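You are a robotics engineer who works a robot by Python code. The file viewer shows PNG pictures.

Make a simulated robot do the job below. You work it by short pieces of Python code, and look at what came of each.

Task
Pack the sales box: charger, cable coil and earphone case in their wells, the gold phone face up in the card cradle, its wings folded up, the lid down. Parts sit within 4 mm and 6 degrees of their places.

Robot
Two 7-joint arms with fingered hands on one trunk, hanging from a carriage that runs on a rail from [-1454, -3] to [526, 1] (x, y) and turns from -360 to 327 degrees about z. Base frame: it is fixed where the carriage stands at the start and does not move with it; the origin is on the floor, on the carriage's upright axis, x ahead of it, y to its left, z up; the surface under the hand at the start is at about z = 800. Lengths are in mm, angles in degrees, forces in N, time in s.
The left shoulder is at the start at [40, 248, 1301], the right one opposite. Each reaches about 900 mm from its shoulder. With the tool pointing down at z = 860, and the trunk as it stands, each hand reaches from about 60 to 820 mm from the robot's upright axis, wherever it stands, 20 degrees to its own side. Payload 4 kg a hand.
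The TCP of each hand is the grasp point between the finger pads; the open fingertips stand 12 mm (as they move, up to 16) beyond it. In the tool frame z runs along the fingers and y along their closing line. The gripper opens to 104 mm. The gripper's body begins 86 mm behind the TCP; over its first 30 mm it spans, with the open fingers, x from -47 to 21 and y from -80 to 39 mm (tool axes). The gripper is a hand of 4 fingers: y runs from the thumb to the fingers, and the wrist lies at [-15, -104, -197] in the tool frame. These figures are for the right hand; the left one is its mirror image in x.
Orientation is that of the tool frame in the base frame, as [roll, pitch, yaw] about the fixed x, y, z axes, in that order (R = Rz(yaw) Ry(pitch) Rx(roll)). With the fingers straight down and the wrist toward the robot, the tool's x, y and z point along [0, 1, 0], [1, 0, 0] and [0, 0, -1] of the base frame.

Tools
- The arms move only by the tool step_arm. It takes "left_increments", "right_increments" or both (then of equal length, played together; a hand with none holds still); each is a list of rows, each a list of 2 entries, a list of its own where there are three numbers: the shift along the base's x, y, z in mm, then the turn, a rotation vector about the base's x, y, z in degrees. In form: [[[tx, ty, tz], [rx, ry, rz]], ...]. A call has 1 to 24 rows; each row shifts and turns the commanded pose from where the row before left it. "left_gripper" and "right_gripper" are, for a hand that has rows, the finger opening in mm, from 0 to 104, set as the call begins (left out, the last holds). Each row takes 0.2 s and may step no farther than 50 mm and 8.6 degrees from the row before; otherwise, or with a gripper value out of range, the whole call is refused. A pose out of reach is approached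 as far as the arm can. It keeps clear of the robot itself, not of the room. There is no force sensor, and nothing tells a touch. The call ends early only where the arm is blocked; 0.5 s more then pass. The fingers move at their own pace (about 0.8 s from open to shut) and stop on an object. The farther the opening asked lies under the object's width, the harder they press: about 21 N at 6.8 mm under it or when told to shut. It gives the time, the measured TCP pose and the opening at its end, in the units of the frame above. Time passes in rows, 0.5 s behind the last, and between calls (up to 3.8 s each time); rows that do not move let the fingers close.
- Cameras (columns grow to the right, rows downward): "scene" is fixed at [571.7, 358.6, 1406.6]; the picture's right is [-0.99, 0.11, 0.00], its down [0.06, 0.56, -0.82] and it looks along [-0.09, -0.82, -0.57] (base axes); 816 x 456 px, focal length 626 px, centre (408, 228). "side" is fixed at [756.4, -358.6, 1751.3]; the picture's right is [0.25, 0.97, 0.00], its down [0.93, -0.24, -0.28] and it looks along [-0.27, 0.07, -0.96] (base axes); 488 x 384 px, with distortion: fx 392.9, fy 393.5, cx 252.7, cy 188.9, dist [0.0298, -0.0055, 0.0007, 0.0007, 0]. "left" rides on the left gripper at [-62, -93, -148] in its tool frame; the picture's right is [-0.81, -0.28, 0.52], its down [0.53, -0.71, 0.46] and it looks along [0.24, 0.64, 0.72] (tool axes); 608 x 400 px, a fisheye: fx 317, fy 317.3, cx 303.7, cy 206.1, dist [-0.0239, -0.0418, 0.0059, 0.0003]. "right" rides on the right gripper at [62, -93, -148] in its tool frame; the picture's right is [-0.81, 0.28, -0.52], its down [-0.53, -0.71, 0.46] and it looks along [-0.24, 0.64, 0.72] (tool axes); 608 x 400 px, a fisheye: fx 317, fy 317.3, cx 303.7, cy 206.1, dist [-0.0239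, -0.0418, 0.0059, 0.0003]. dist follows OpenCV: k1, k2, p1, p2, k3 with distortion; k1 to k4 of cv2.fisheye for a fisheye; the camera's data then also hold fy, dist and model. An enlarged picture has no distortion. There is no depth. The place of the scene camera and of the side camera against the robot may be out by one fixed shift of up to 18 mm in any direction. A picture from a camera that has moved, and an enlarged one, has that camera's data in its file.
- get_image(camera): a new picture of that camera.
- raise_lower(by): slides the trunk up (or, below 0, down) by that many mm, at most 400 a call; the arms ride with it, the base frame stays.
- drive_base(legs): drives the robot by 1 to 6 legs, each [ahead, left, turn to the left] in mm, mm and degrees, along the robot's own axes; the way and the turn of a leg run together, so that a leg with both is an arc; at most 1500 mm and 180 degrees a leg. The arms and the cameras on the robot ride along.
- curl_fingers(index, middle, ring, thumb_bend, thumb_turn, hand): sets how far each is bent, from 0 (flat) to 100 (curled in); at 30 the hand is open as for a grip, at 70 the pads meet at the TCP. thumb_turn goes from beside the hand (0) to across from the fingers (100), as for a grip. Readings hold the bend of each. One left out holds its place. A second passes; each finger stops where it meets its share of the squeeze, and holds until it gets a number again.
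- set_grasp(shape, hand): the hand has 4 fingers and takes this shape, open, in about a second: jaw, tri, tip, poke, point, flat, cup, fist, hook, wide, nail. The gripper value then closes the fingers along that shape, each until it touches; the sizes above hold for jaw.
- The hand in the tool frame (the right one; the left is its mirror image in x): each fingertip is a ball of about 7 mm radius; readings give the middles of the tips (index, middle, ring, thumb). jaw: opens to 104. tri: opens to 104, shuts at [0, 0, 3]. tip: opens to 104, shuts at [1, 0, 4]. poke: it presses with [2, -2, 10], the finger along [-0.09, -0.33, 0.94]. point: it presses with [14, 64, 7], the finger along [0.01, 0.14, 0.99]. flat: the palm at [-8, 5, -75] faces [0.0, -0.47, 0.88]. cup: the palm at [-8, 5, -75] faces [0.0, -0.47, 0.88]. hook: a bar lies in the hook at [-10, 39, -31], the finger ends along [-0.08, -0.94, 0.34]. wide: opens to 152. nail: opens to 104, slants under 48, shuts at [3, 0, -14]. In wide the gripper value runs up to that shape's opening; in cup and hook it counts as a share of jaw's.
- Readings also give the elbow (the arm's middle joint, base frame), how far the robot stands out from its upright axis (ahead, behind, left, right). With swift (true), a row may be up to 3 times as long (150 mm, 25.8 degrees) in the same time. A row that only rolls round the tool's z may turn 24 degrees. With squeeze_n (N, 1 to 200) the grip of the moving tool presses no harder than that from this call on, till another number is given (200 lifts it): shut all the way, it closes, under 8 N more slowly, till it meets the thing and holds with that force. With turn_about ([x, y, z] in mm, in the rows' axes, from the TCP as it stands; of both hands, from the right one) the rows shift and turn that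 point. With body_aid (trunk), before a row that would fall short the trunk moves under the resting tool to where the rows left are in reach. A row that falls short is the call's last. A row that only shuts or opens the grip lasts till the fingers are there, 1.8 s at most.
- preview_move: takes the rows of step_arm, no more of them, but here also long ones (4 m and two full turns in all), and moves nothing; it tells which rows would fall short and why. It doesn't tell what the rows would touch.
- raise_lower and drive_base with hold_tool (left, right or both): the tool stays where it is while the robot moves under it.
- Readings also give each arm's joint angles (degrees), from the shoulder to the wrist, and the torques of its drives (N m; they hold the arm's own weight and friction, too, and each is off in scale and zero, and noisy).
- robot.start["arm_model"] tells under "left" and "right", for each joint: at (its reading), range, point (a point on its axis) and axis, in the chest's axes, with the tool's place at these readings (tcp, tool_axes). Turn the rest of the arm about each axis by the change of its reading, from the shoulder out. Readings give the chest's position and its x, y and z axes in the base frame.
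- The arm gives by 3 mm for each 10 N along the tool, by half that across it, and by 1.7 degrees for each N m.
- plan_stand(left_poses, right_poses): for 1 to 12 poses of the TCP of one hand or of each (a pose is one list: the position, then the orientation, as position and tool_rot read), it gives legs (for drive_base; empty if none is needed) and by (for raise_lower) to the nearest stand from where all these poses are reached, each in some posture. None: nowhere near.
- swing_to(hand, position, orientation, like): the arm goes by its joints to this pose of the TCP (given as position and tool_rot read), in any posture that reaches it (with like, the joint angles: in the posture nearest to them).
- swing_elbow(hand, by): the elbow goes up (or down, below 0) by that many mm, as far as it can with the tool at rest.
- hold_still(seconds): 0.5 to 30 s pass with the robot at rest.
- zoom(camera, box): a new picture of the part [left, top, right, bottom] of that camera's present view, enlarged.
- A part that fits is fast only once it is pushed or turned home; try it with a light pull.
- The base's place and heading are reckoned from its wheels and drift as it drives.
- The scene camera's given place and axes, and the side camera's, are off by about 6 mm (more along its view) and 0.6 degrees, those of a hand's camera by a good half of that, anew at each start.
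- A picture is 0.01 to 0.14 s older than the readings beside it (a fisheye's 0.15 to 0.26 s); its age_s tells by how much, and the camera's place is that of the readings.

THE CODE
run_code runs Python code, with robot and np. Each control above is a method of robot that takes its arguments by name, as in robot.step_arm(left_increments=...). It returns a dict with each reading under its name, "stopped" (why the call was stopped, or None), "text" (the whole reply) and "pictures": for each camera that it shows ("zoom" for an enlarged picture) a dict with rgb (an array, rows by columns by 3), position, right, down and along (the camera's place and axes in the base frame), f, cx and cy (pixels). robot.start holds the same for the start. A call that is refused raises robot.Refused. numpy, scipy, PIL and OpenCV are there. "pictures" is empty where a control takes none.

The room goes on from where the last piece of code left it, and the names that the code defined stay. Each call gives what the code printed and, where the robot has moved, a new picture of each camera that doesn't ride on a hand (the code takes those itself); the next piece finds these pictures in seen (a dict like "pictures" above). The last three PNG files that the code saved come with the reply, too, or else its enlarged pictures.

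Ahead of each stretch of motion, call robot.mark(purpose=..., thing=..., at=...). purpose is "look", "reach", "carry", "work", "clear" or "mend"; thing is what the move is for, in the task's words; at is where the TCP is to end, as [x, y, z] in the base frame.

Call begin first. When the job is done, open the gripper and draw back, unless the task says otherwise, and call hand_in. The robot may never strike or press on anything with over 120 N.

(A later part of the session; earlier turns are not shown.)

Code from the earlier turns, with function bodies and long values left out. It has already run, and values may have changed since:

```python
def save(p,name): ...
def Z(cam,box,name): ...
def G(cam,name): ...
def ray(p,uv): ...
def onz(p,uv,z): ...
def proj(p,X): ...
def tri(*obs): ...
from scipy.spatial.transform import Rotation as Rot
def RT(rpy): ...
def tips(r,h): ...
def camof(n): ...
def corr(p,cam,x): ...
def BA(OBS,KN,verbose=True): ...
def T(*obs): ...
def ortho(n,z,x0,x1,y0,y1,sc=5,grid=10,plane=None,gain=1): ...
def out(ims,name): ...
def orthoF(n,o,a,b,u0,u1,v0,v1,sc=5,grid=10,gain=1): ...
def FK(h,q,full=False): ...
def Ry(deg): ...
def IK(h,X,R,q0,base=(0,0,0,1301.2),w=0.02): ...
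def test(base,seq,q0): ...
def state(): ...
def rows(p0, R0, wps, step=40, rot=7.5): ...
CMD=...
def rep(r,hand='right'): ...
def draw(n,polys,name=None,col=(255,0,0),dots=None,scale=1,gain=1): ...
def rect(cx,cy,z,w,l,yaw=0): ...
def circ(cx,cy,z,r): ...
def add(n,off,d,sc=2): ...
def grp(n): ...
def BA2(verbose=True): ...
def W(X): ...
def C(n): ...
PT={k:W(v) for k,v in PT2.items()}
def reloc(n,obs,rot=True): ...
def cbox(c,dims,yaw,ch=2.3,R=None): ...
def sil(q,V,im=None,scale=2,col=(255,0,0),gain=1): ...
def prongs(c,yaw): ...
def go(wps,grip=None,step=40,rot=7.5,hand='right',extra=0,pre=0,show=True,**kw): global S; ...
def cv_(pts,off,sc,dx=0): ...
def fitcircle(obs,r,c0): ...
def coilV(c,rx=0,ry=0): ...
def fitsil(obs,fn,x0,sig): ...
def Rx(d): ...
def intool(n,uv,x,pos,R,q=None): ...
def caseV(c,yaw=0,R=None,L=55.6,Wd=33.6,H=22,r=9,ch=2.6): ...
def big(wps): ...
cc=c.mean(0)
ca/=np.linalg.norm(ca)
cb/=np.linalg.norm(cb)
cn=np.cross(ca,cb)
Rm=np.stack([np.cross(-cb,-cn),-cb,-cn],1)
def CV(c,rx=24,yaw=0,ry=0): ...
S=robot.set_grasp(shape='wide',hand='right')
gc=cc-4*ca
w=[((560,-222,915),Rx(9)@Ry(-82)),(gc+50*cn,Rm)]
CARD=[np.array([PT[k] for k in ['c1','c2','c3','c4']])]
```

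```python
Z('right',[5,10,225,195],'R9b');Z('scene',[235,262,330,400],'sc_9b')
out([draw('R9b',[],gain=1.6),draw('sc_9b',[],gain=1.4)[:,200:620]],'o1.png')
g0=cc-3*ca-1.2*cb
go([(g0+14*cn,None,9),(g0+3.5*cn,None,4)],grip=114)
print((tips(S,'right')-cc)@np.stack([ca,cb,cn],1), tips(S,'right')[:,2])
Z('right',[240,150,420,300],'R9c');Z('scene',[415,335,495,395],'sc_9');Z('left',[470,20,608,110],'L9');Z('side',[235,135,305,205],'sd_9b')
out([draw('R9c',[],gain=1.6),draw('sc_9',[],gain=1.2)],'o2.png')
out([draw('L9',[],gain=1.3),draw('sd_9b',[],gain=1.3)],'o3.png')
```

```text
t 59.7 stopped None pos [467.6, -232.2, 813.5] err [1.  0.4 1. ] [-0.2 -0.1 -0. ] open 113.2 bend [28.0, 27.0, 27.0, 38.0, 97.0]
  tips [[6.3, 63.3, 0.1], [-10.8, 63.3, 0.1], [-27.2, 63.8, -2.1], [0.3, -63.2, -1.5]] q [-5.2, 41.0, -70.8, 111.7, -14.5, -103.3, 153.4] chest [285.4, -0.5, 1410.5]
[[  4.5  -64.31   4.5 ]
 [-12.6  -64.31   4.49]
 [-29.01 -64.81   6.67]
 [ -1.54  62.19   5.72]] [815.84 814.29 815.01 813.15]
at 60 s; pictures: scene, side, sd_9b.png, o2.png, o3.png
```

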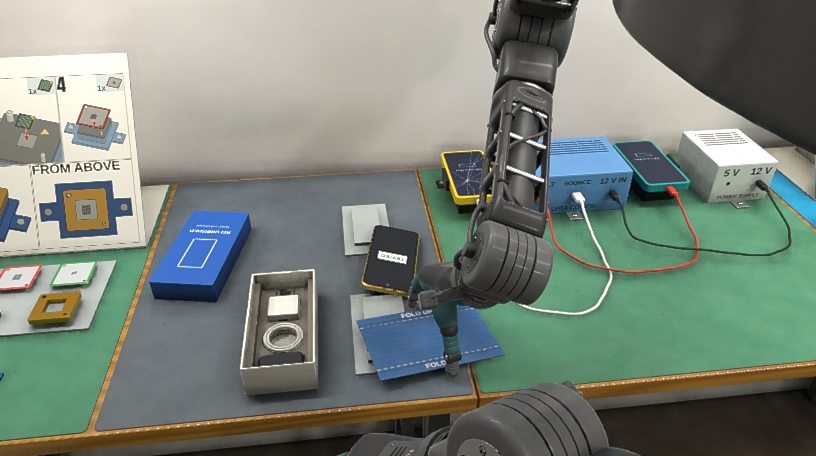

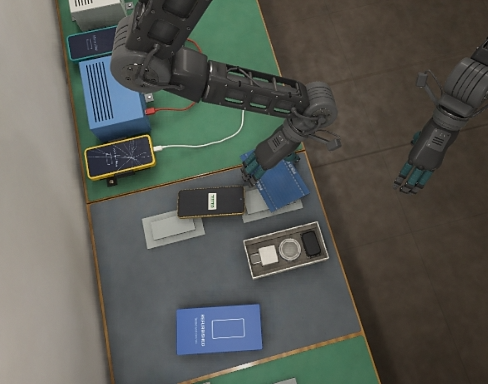

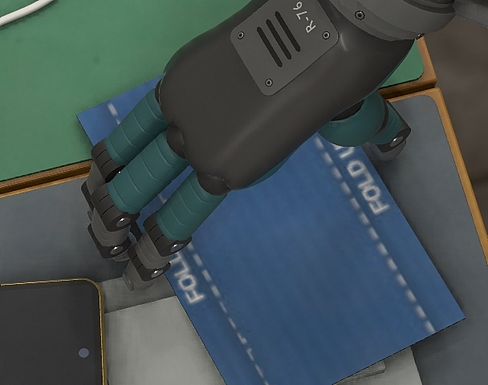

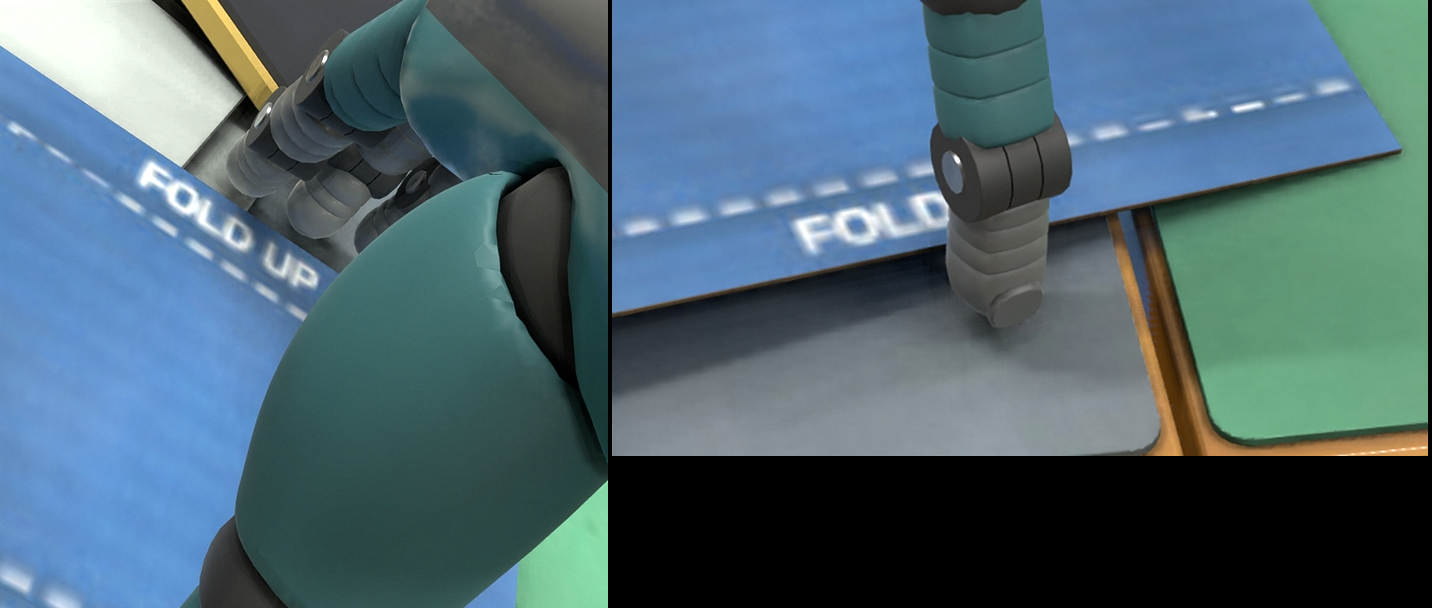

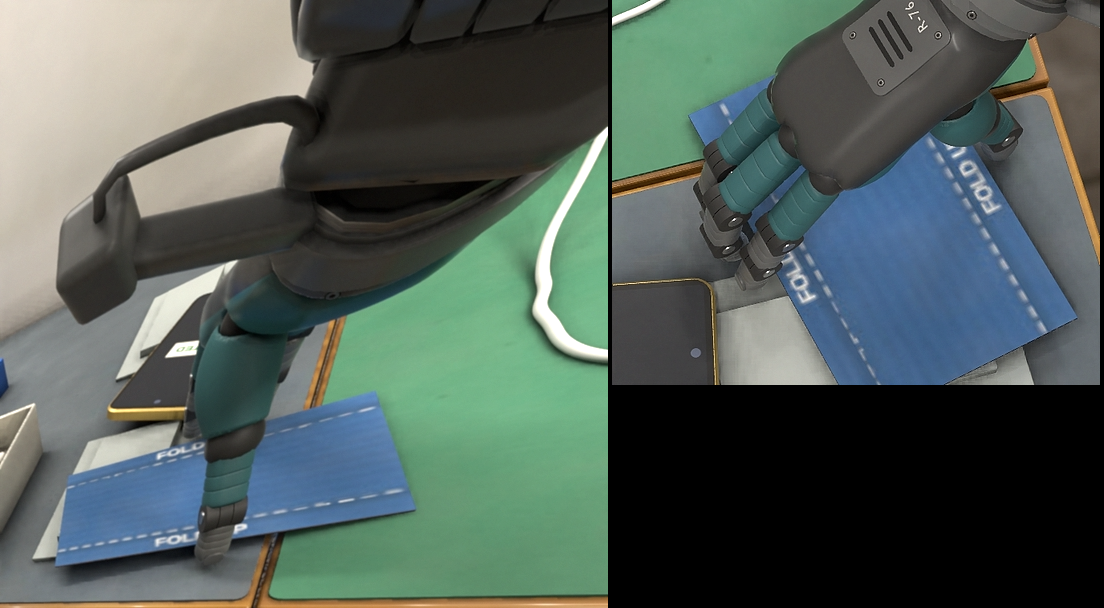

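View /workdir/runs/start0/o1.png

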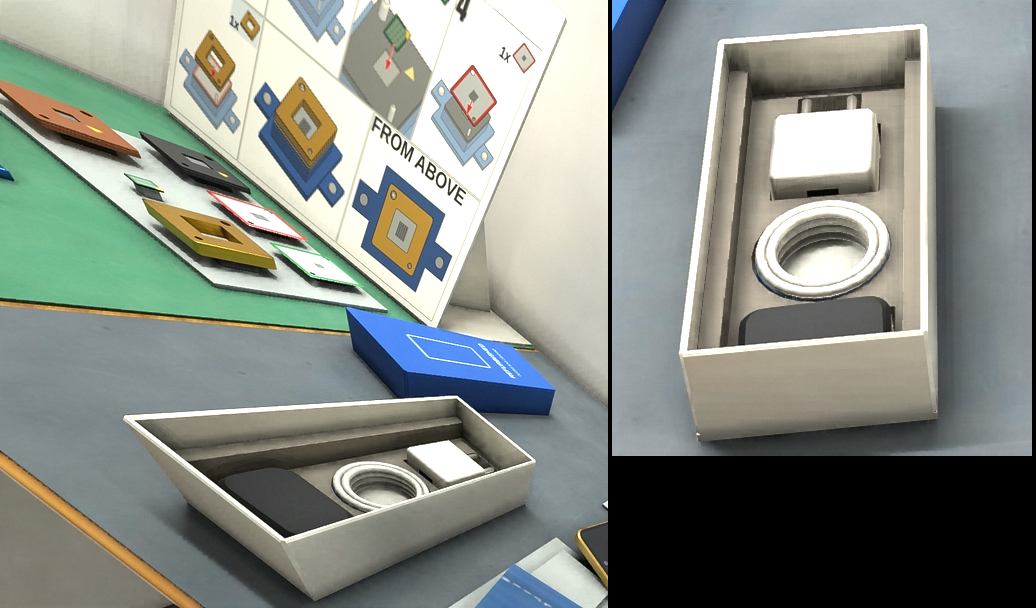

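```python
out([draw('R9c',CARD,gain=1.6,dots=tips(S,'right')),draw('sc_9',CARD,gain=1.2,dots=tips(S,'right'))],'o2.png')
```

```text
at 60 s; pictures: o2.png
```

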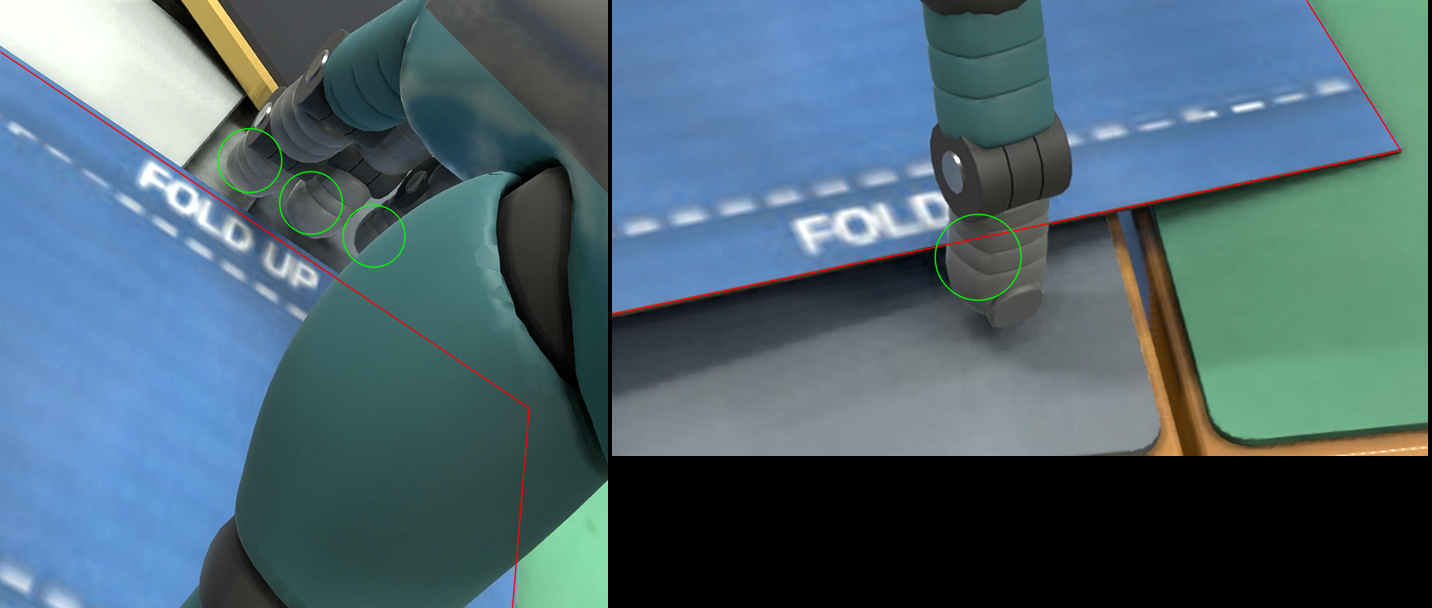

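```python
go([(g0+2.2*cn,None,4)],grip=98,extra=4,squeeze_n=2.5)
print((tips(S,'right')-cc)@np.stack([ca,cb,cn],1), tips(S,'right')[:,2])
Z('right',[240,150,420,300],'R9c');Z('scene',[365,300,515,395],'sc_9');Z('left',[470,20,608,110],'L9');Z('side',[235,135,315,215],'sd_9b')
out([draw('R9c',CARD,gain=1.6),draw('sc_9',CARD,gain=1.2)],'o2.png')
out([draw('L9',[],gain=1.3),draw('sd_9b',CARD,gain=1.3)],'o3.png')
```

```text
t 61.1 stopped None pos [466.9, -231.9, 812.0] err [0.2 0.8 0.8] [-0.3 -0.1 -0. ] open 97.5 bend [30.0, 30.0, 32.0, 35.0, 97.0]
  tips [[6.5, 59.4, 3.2], [-11.2, 58.8, 4.0], [-26.6, 56.1, 0.4], [-0.1, -62.3, 0.9]] q [-6.7, 40.3, -69.0, 111.4, -15.7, -102.9, 152.2] chest [285.1, -0.2, 1410.4]
[[  3.95 -59.94   0.07]
 [-13.75 -59.35  -0.75]
 [-29.15 -56.63   2.82]
 [ -2.68  61.77   1.78]] [811.26 808.84 810.95 809.15]
at 61 s; pictures: scene, side, sd_9b.png, o2.png, o3.png
```

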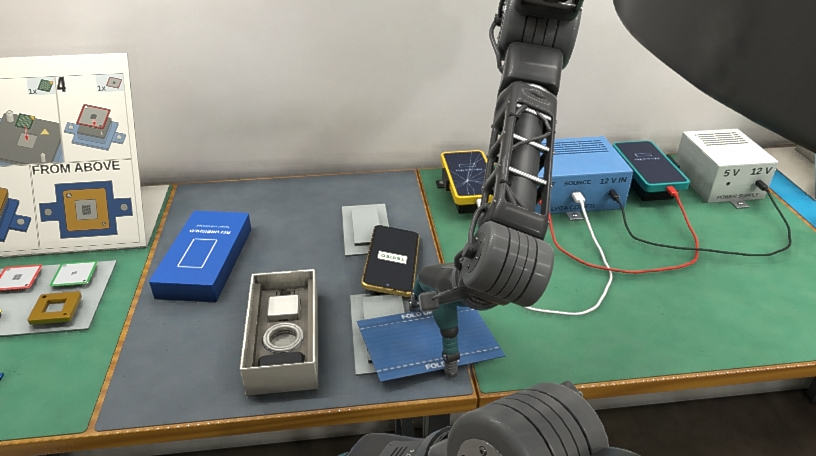

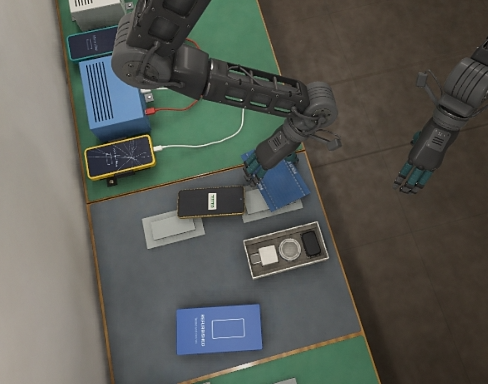

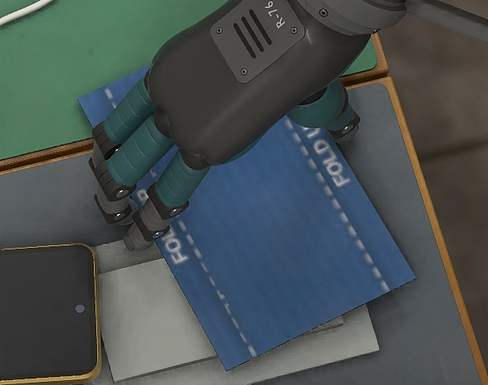

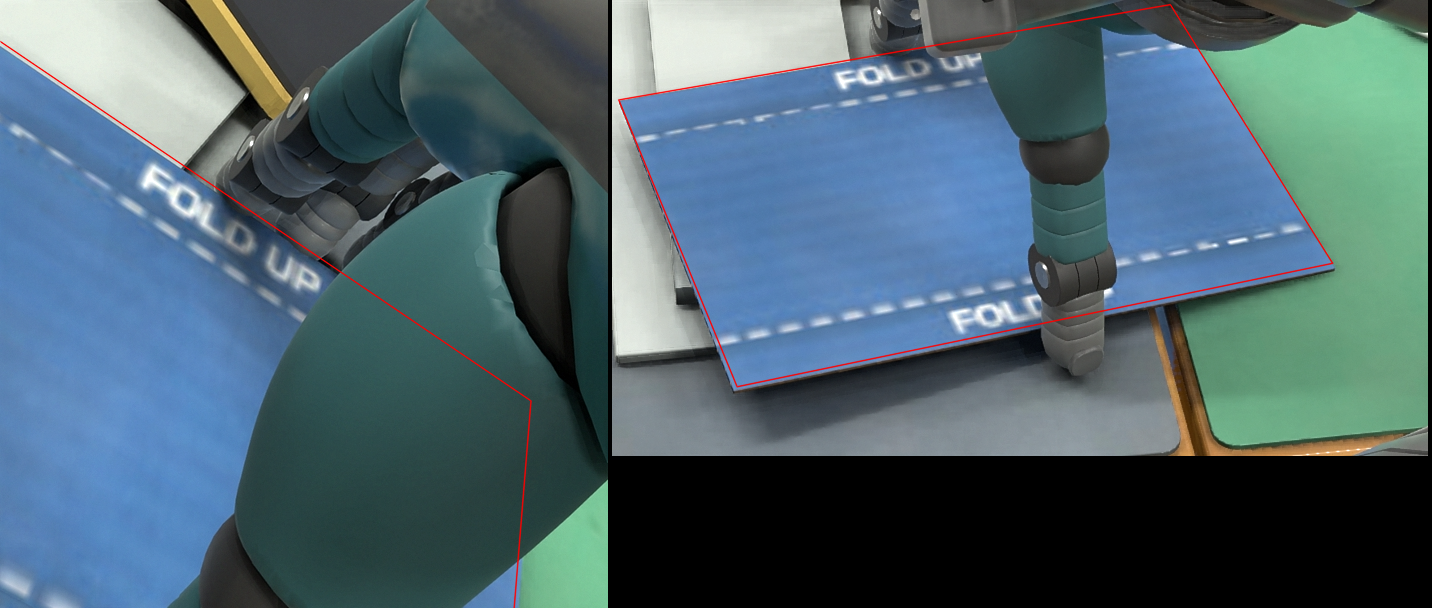

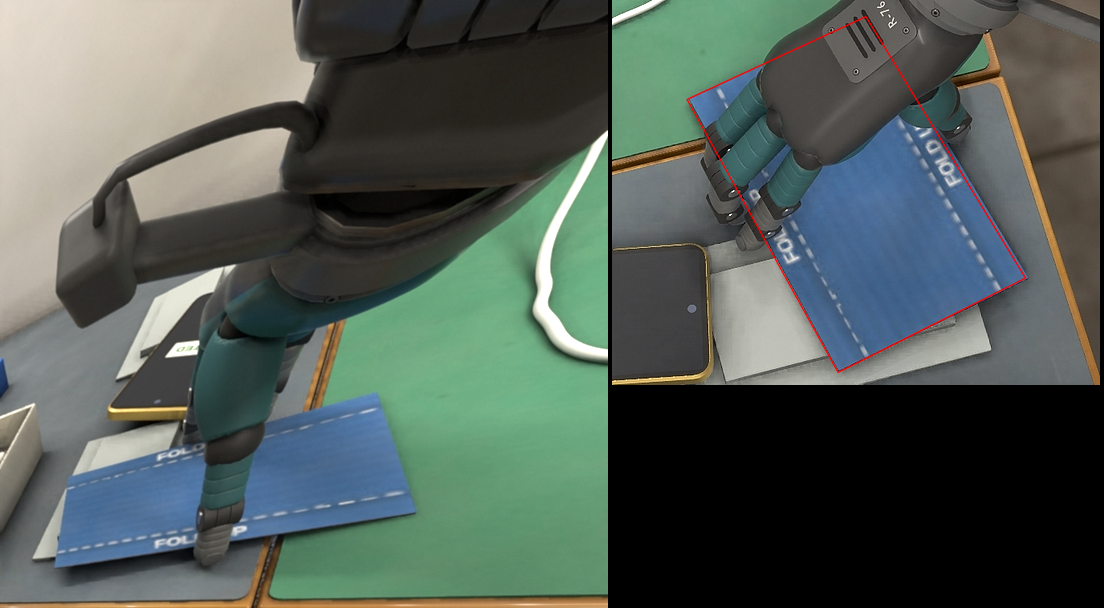

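```python
robot.mark(purpose='carry',thing='card cradle',at=[660,-258,850])
go([(g0+2.2*cn+[0,0,10],None,4),(g0+2.2*cn+[0,0,40],None,10)])
G('right','R10');Z('scene',[335,255,525,385],'sc_10');Z('left',[420,0,608,125],'L10');Z('side',[230,130,320,220],'sd_10')
out([draw('R10',[],scale=1.3,gain=1.3),draw('sd_10',[],gain=1.3)],'o1.png')
out([draw('sc_10',[CARD[0]+[0,1.5,40]]),draw('L10',[])],'o2.png')
```

```text
t 62.8 stopped None pos [465.5, -231.9, 850.2] err [-1.2  0.8 -1. ] [-0.2 -0.1 -0. ] open 95.5 bend [33.0, 32.0, 33.0, 35.0, 98.0]
  tips [[5.6, 53.8, 4.4], [-11.1, 56.3, 4.0], [-27.1, 55.7, -1.0], [-0.7, -56.8, 1.8]] q [-13.5, 41.0, -61.5, 119.5, -19.9, -106.5, 145.9] chest [286.3, -1.8, 1410.8]
at 63 s; pictures: scene, side, sd_10.png, o1.png, o2.png
```

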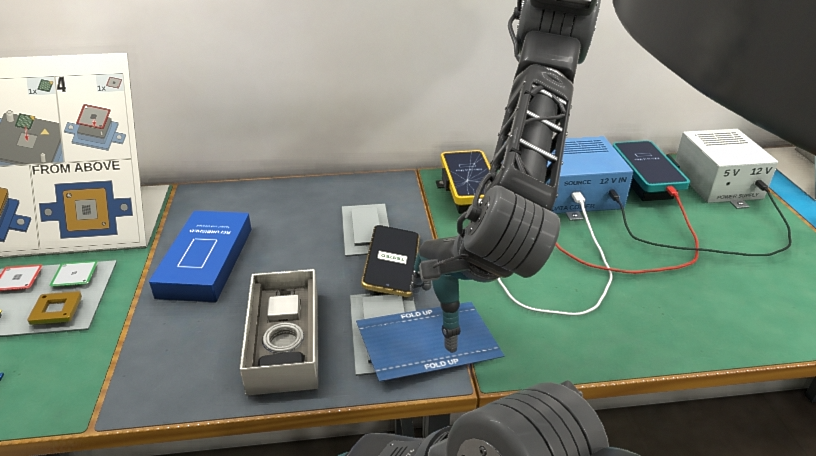

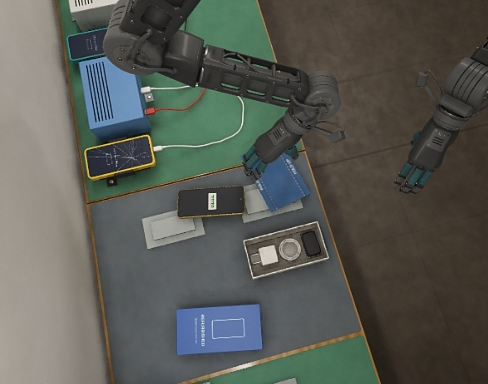

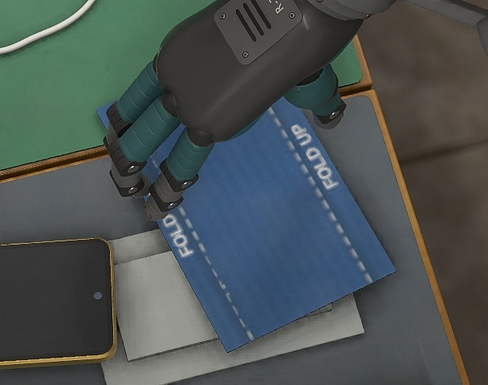

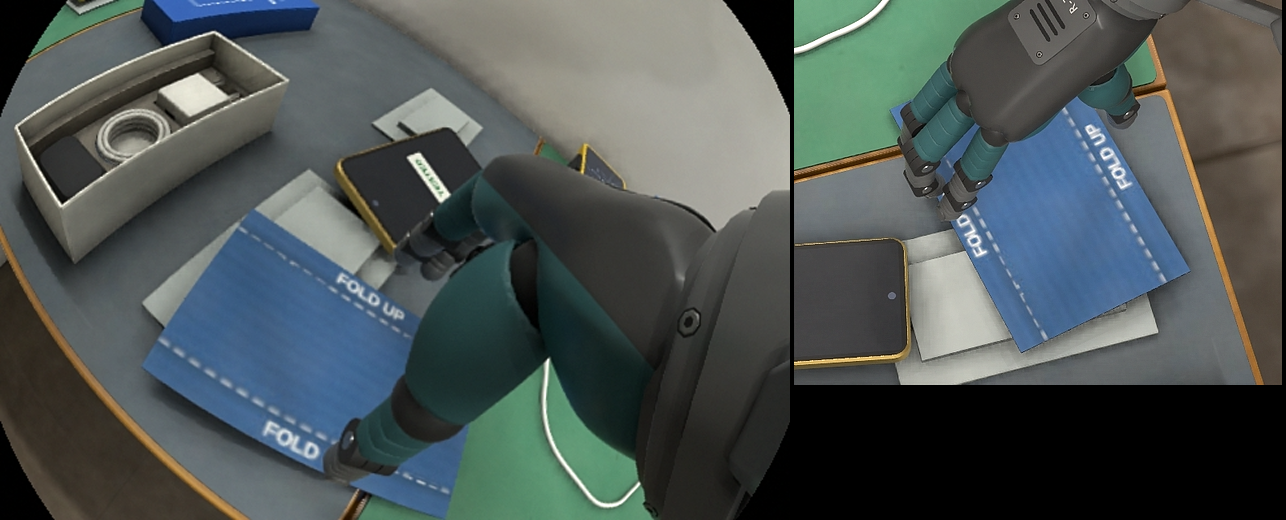

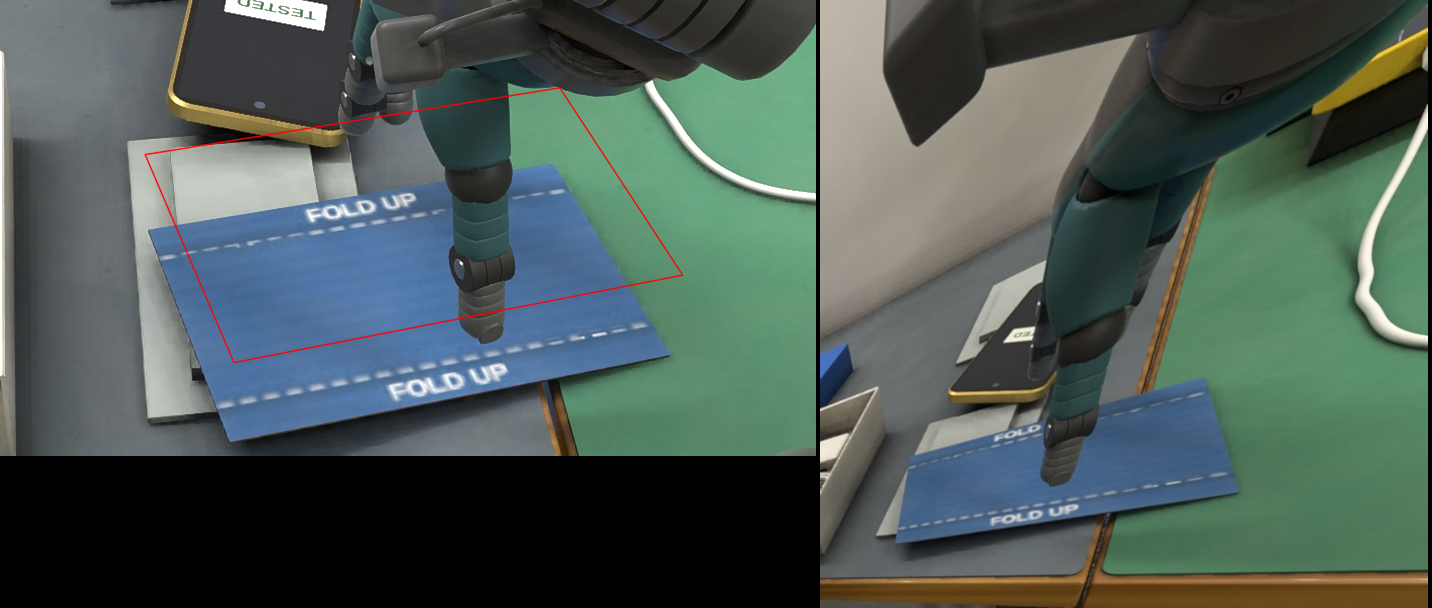

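```python
CF=np.stack([ca,cb,cn],1)
def onplane(q,uv,o,n):
    a,d=ray(q,uv); return a+d*((o-a)@n)/(d@n)
for v in (61,62): print('thumb',(onplane(C('sc_9'),(461,346),cc+v*cb,cb)-cc)@CF)
out([draw('sc_9',[],scale=4,gain=1.3)[1000:1600,1550:2150],draw('L9',[],scale=6,gain=1.4)[2950:3500,1000:1550]],'o1.png')
Z('scene',[345,290,515,390],'sc_10');
cnew=[T(('sc_10',a),('sd_10',b)) for a,b in []]
out([draw('sc_10',CARD,scale=1.5)],'o2.png')
out([draw('sd_10',CARD,scale=2),draw('R9c',[],scale=3,gain=1.8)[250:950,550:1300]],'o3.png')
```

```text
thumb [-5.44 61.   -2.59]
thumb [-4.84 62.   -1.35]
at 63 s; pictures: sc_10.png, o2.png, o3.png
```

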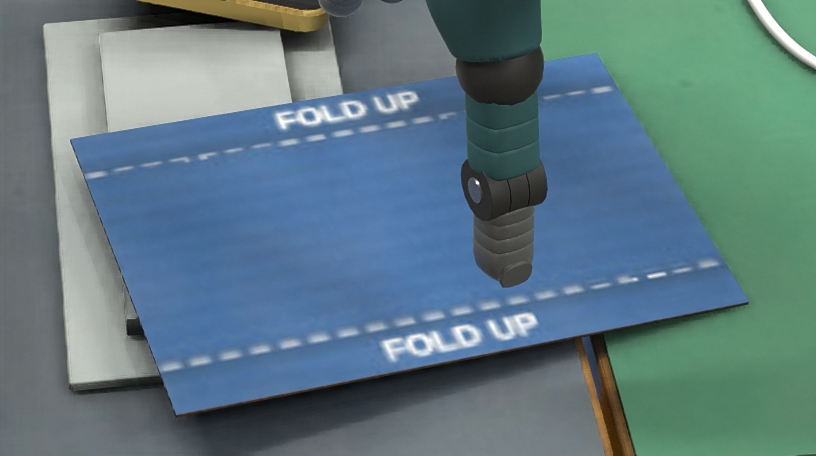

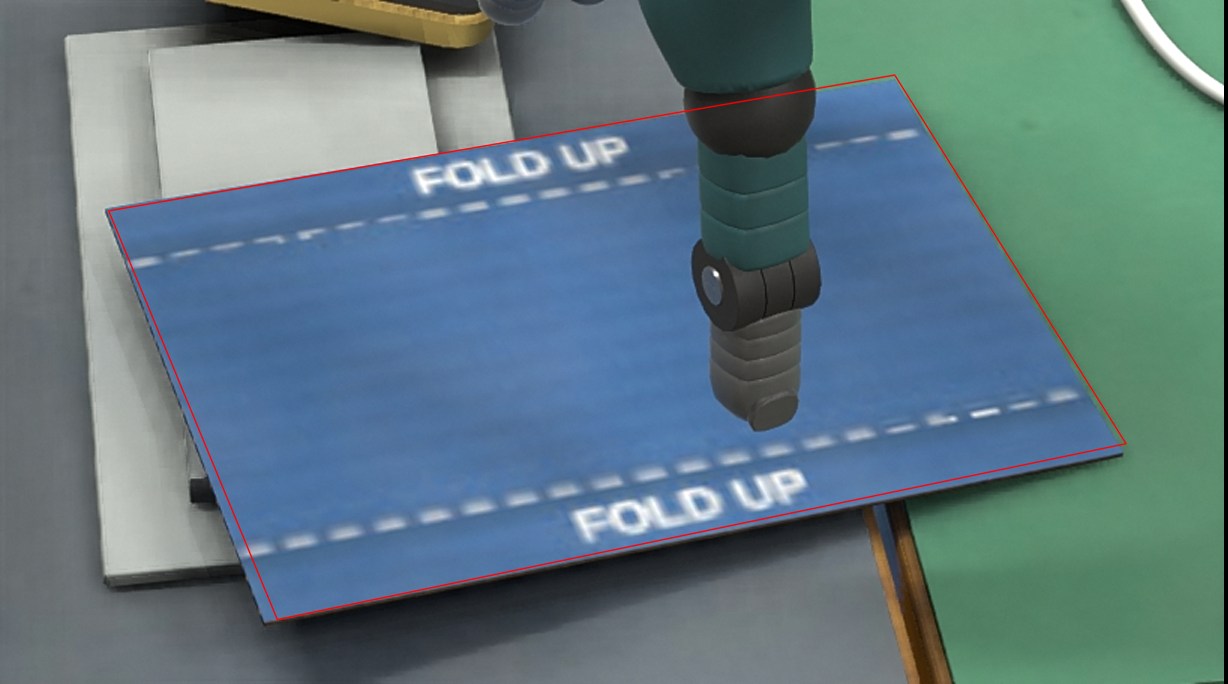

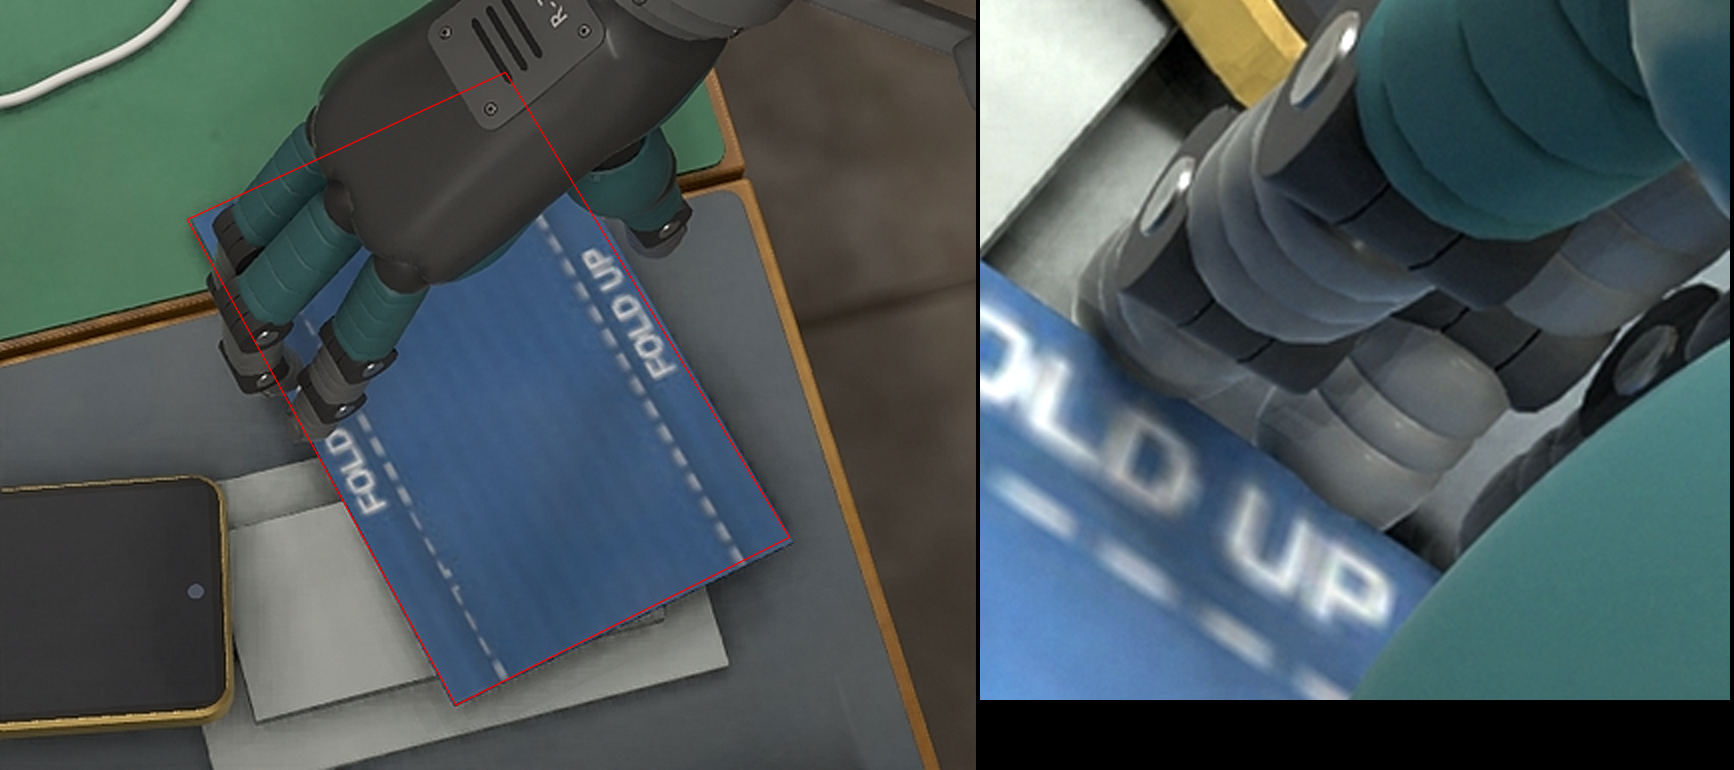

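View /workdir/runs/start0/o1.png

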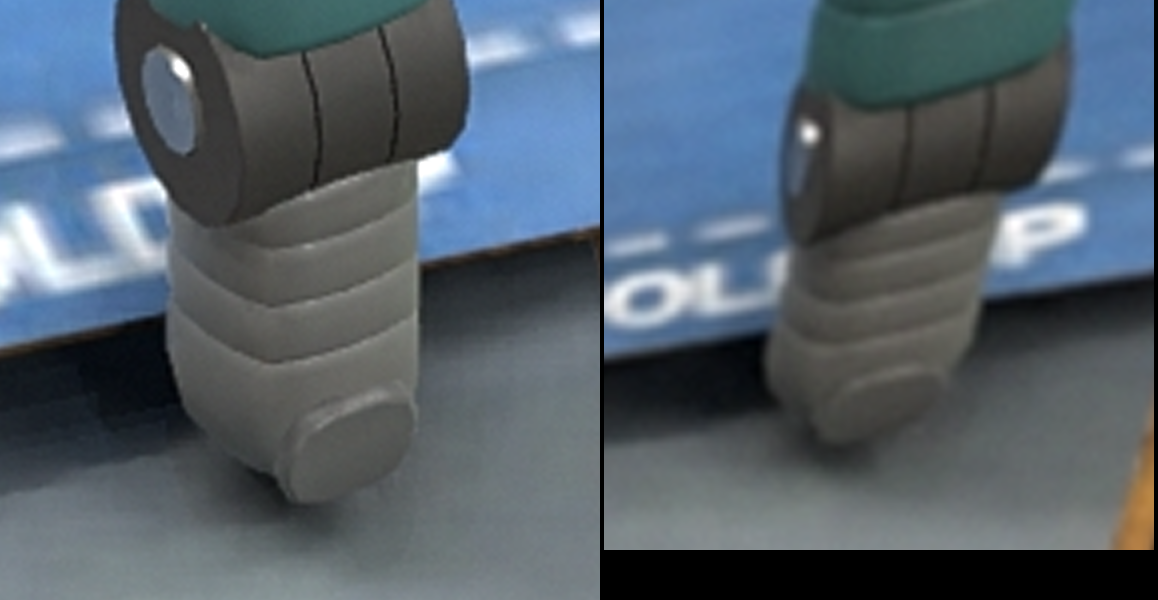

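```python
tp=tips(S,'right'); print(tp, S['right_fingertips'])
Z('scene',[400,262,470,362],'sc_11');Z('left',[485,5,565,90],'L11');Z('right',[280,150,400,250],'R11');Z('right',[225,305,325,395],'R12')
out([draw('sc_11',[],dots=tp,scale=1.5,gain=1.3)[:,350:850],draw('L11',[],dots=tp,gain=1.3)],'o1.png')
out([draw('R11',[],dots=tp,gain=1.8),draw('R12',[],dots=tp,gain=1.8)],'o2.png')
out([draw('sd_10',[],dots=tp,gain=1.3,scale=2)],'o3.png')
```

```text
[[ 482.95 -283.24  847.92]
 [ 467.22 -289.3   846.88]
 [ 451.07 -292.15  850.38]
 [ 452.75 -176.63  846.67]] [[5.6, 53.8, 4.4], [-11.1, 56.3, 4.0], [-27.1, 55.7, -1.0], [-0.7, -56.8, 1.8]]
at 63 s; pictures: o1.png, o2.png, o3.png
```

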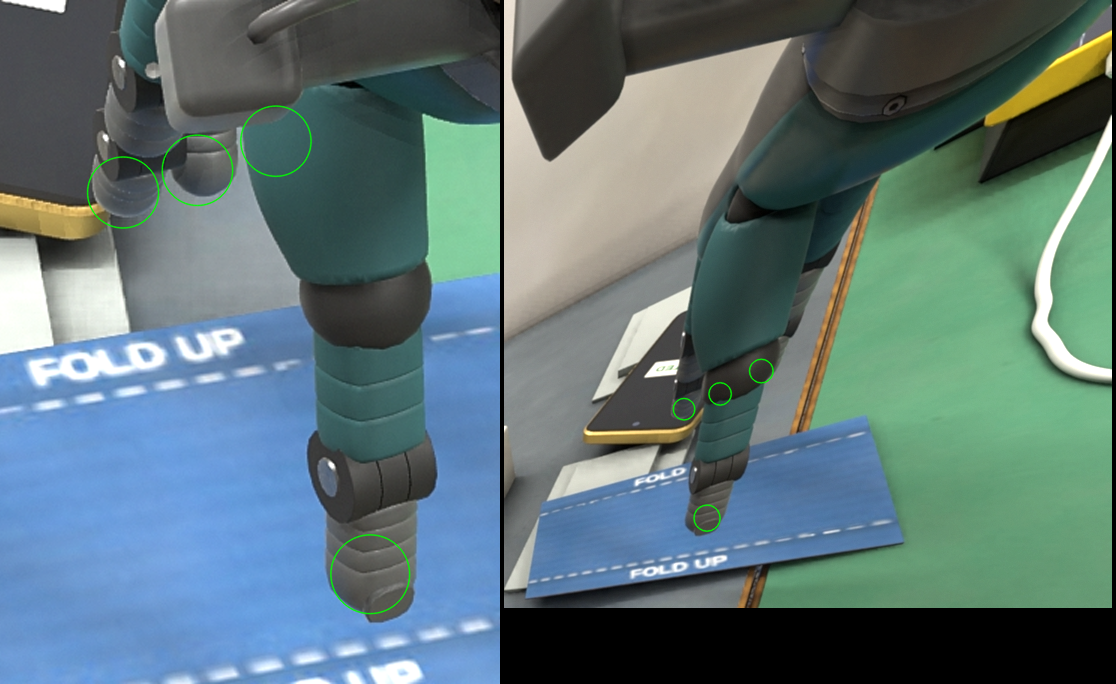

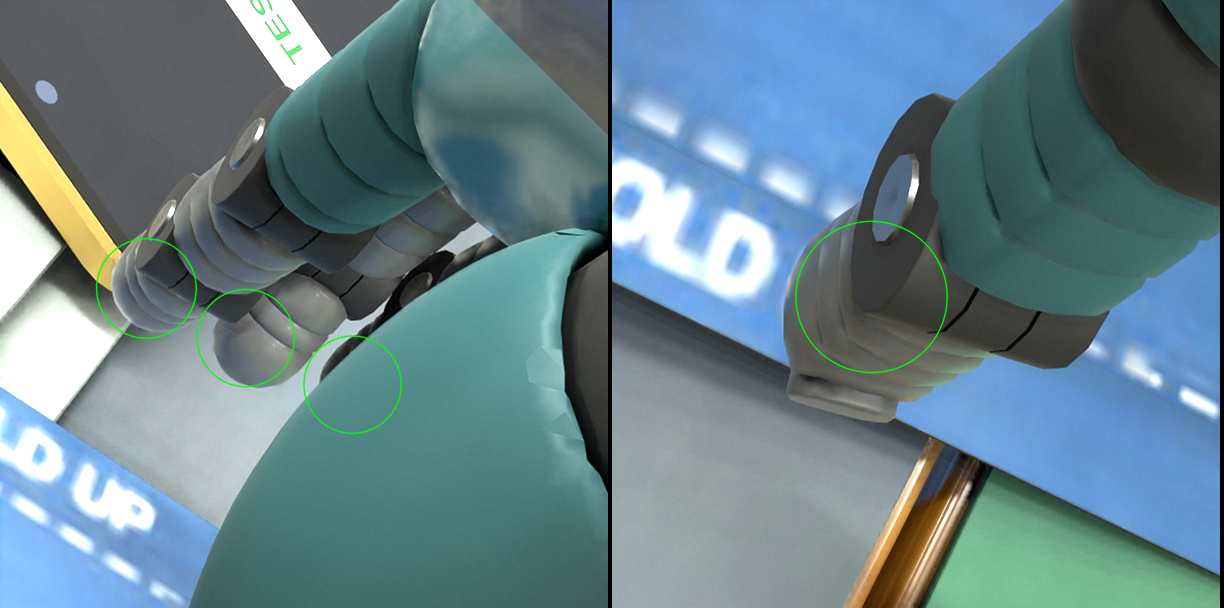

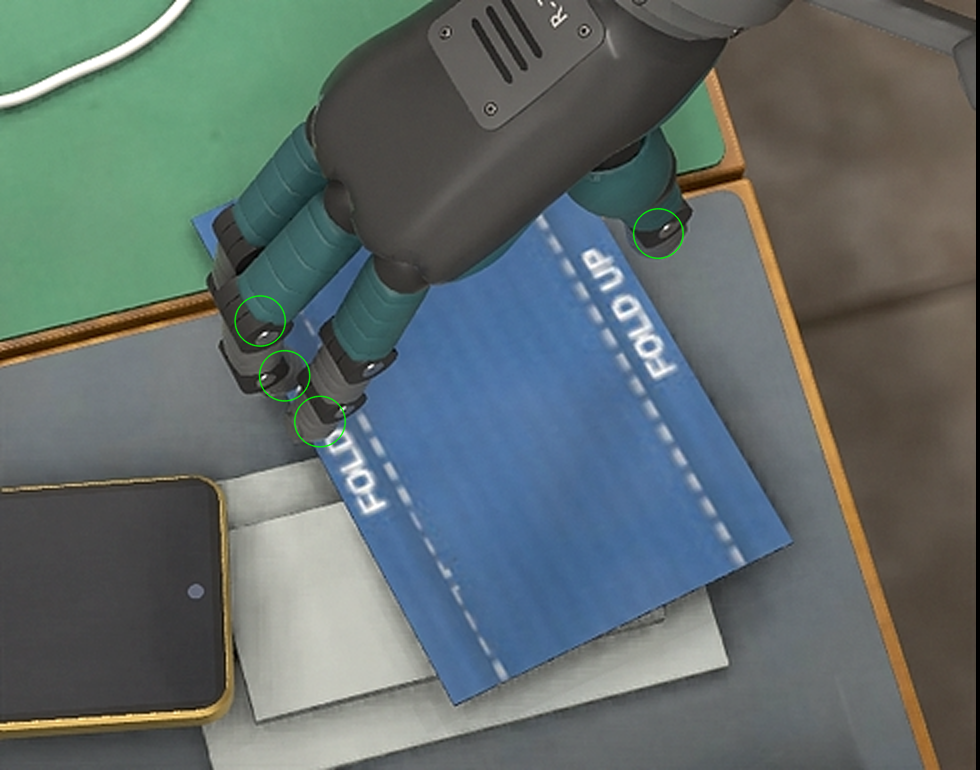

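```python
robot.mark(purpose='mend',thing='card cradle',at=[468,-232,812.5])
g0=cc-1.5*ca-0.8*cb
go([(g0+16*cn,None,9),(g0+3.1*cn,None,4.5)],grip=114,squeeze_n=7)
print((tips(S,'right')-cc)@CF)
S=robot.curl_fingers(middle=43,thumb_bend=43,hand='right'); rep(S)
print((tips(S,'right')-cc)@CF, tips(S,'right')[:,2])
def look(tag):
    Z('right',[170,150,420,400],'R'+tag);Z('scene',[345,290,515,390],'sc_'+tag);Z('left',[435,20,608,110],'L'+tag);Z('side',[235,135,315,215],'sd_'+tag)
    out([draw('R'+tag,[],gain=1.6),draw('sc_'+tag,CARD,gain=1.2)],'o2.png')
    out([draw('L'+tag,[],gain=1.3),draw('sd_'+tag,CARD,gain=1.3)],'o3.png')
look('13')
```

```text
t 64.4 stopped None pos [469.4, -230.8, 812.1] err [ 1.4  1.1 -0.1] [-0.3 -0.1 -0. ] open 110.8 bend [27.0, 28.0, 27.0, 38.0, 97.0]
  tips [[5.9, 61.5, 0.8], [-11.4, 63.6, 1.0], [-27.1, 63.7, -2.8], [0.6, -65.2, -0.9]] q [-12.8, 37.9, -61.4, 111.5, -20.4, -101.5, 146.8] chest [286.2, -1.8, 1410.8]
[[  6.02 -61.5    2.35]
 [-11.27 -63.6    2.14]
 [-26.98 -63.69   5.93]
 [  0.69  65.21   3.44]]
t 65.3 stopped None pos [469.1, -230.7, 812.6] err [1.1 1.2 0.4] [-0.2 -0.1 -0. ] open 105.9 bend [27.0, 30.0, 27.0, 38.0, 97.0]
  tips [[5.9, 61.5, 0.8], [-11.3, 59.0, 1.8], [-27.1, 63.7, -2.8], [1.7, -58.7, 0.7]] q [-12.8, 38.0, -61.4, 111.6, -20.4, -101.5, 146.8] chest [286.2, -1.8, 1410.8]
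[[  5.8  -61.35   2.77]
 [-11.4  -58.85   1.75]
 [-27.2  -63.54   6.35]
 [  1.57  58.85   2.5 ]] [814.16 811.53 814.81 810.32]
at 65 s; pictures: scene, side, sd_13.png, o2.png, o3.png
```

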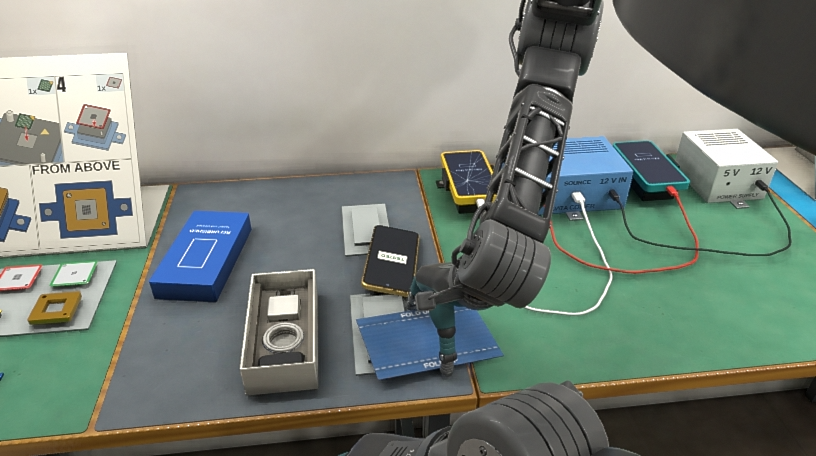

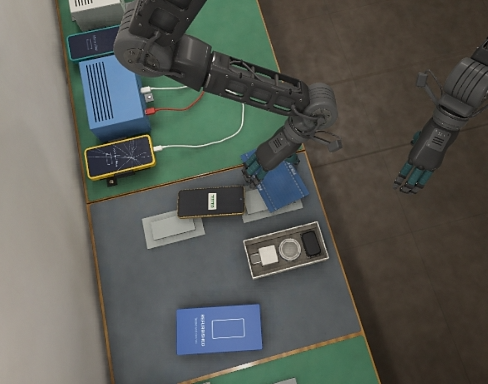

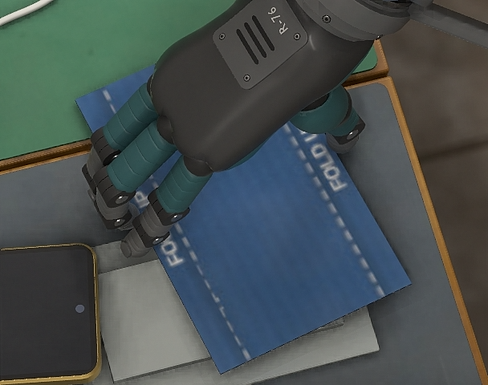

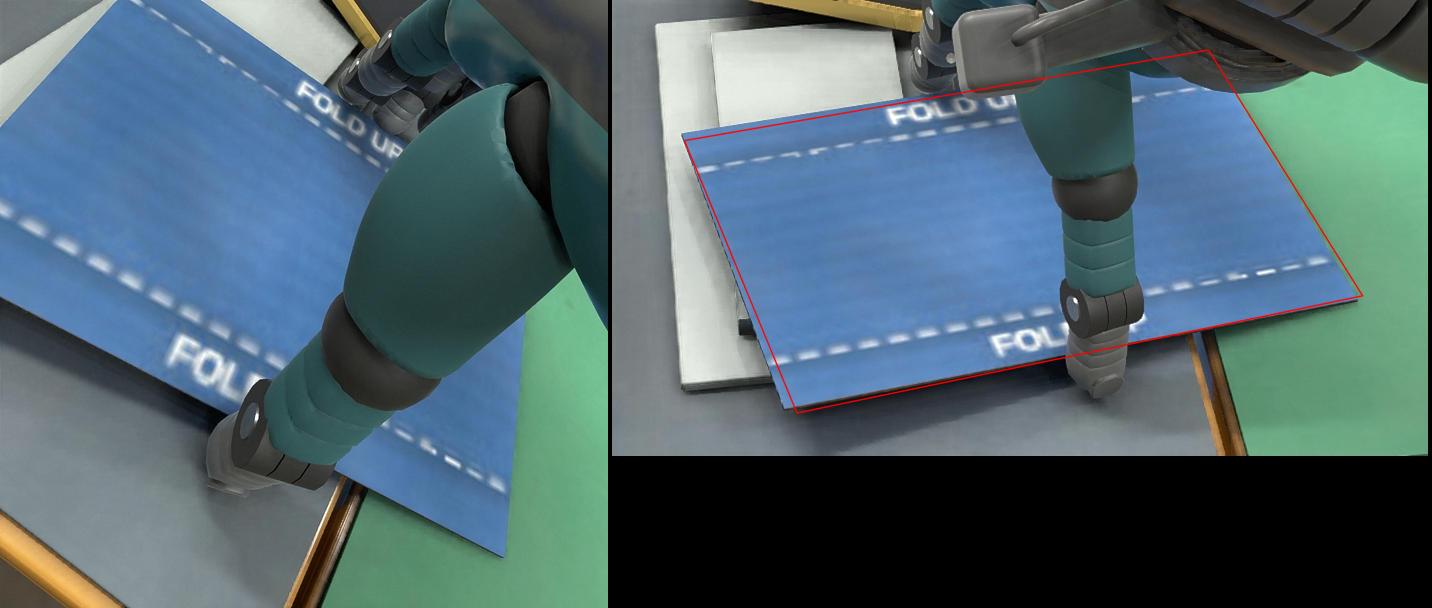

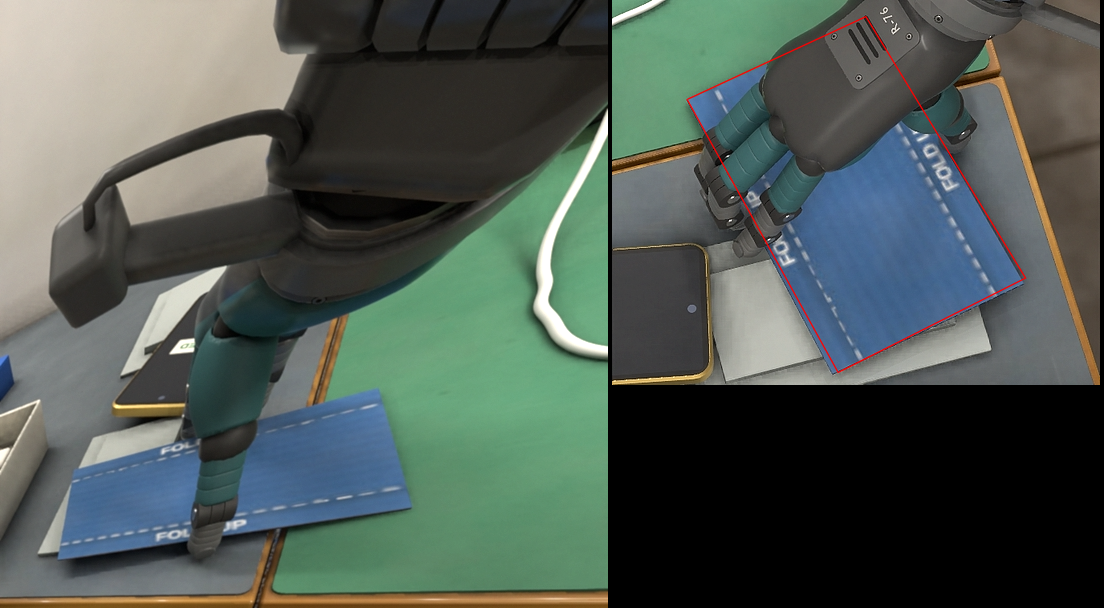

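```python
go([(g0+3.1*cn+[0,0,8],None,2.7)])
look('14')
```

```text
t 66.4 stopped None pos [468.4, -231.6, 821.7] err [0.4 0.3 1.5] [-0.2 -0.1 -0. ] open 103.6 bend [28.0, 33.0, 27.0, 38.0, 97.0]
  tips [[5.9, 61.5, 0.8], [-11.1, 56.1, 3.1], [-27.1, 63.7, -2.8], [1.8, -55.5, 2.8]] q [-13.3, 38.6, -61.2, 113.3, -20.5, -102.5, 146.5] chest [286.2, -1.8, 1410.8]
at 66 s; pictures: scene, side, sd_14.png, o2.png, o3.png
```

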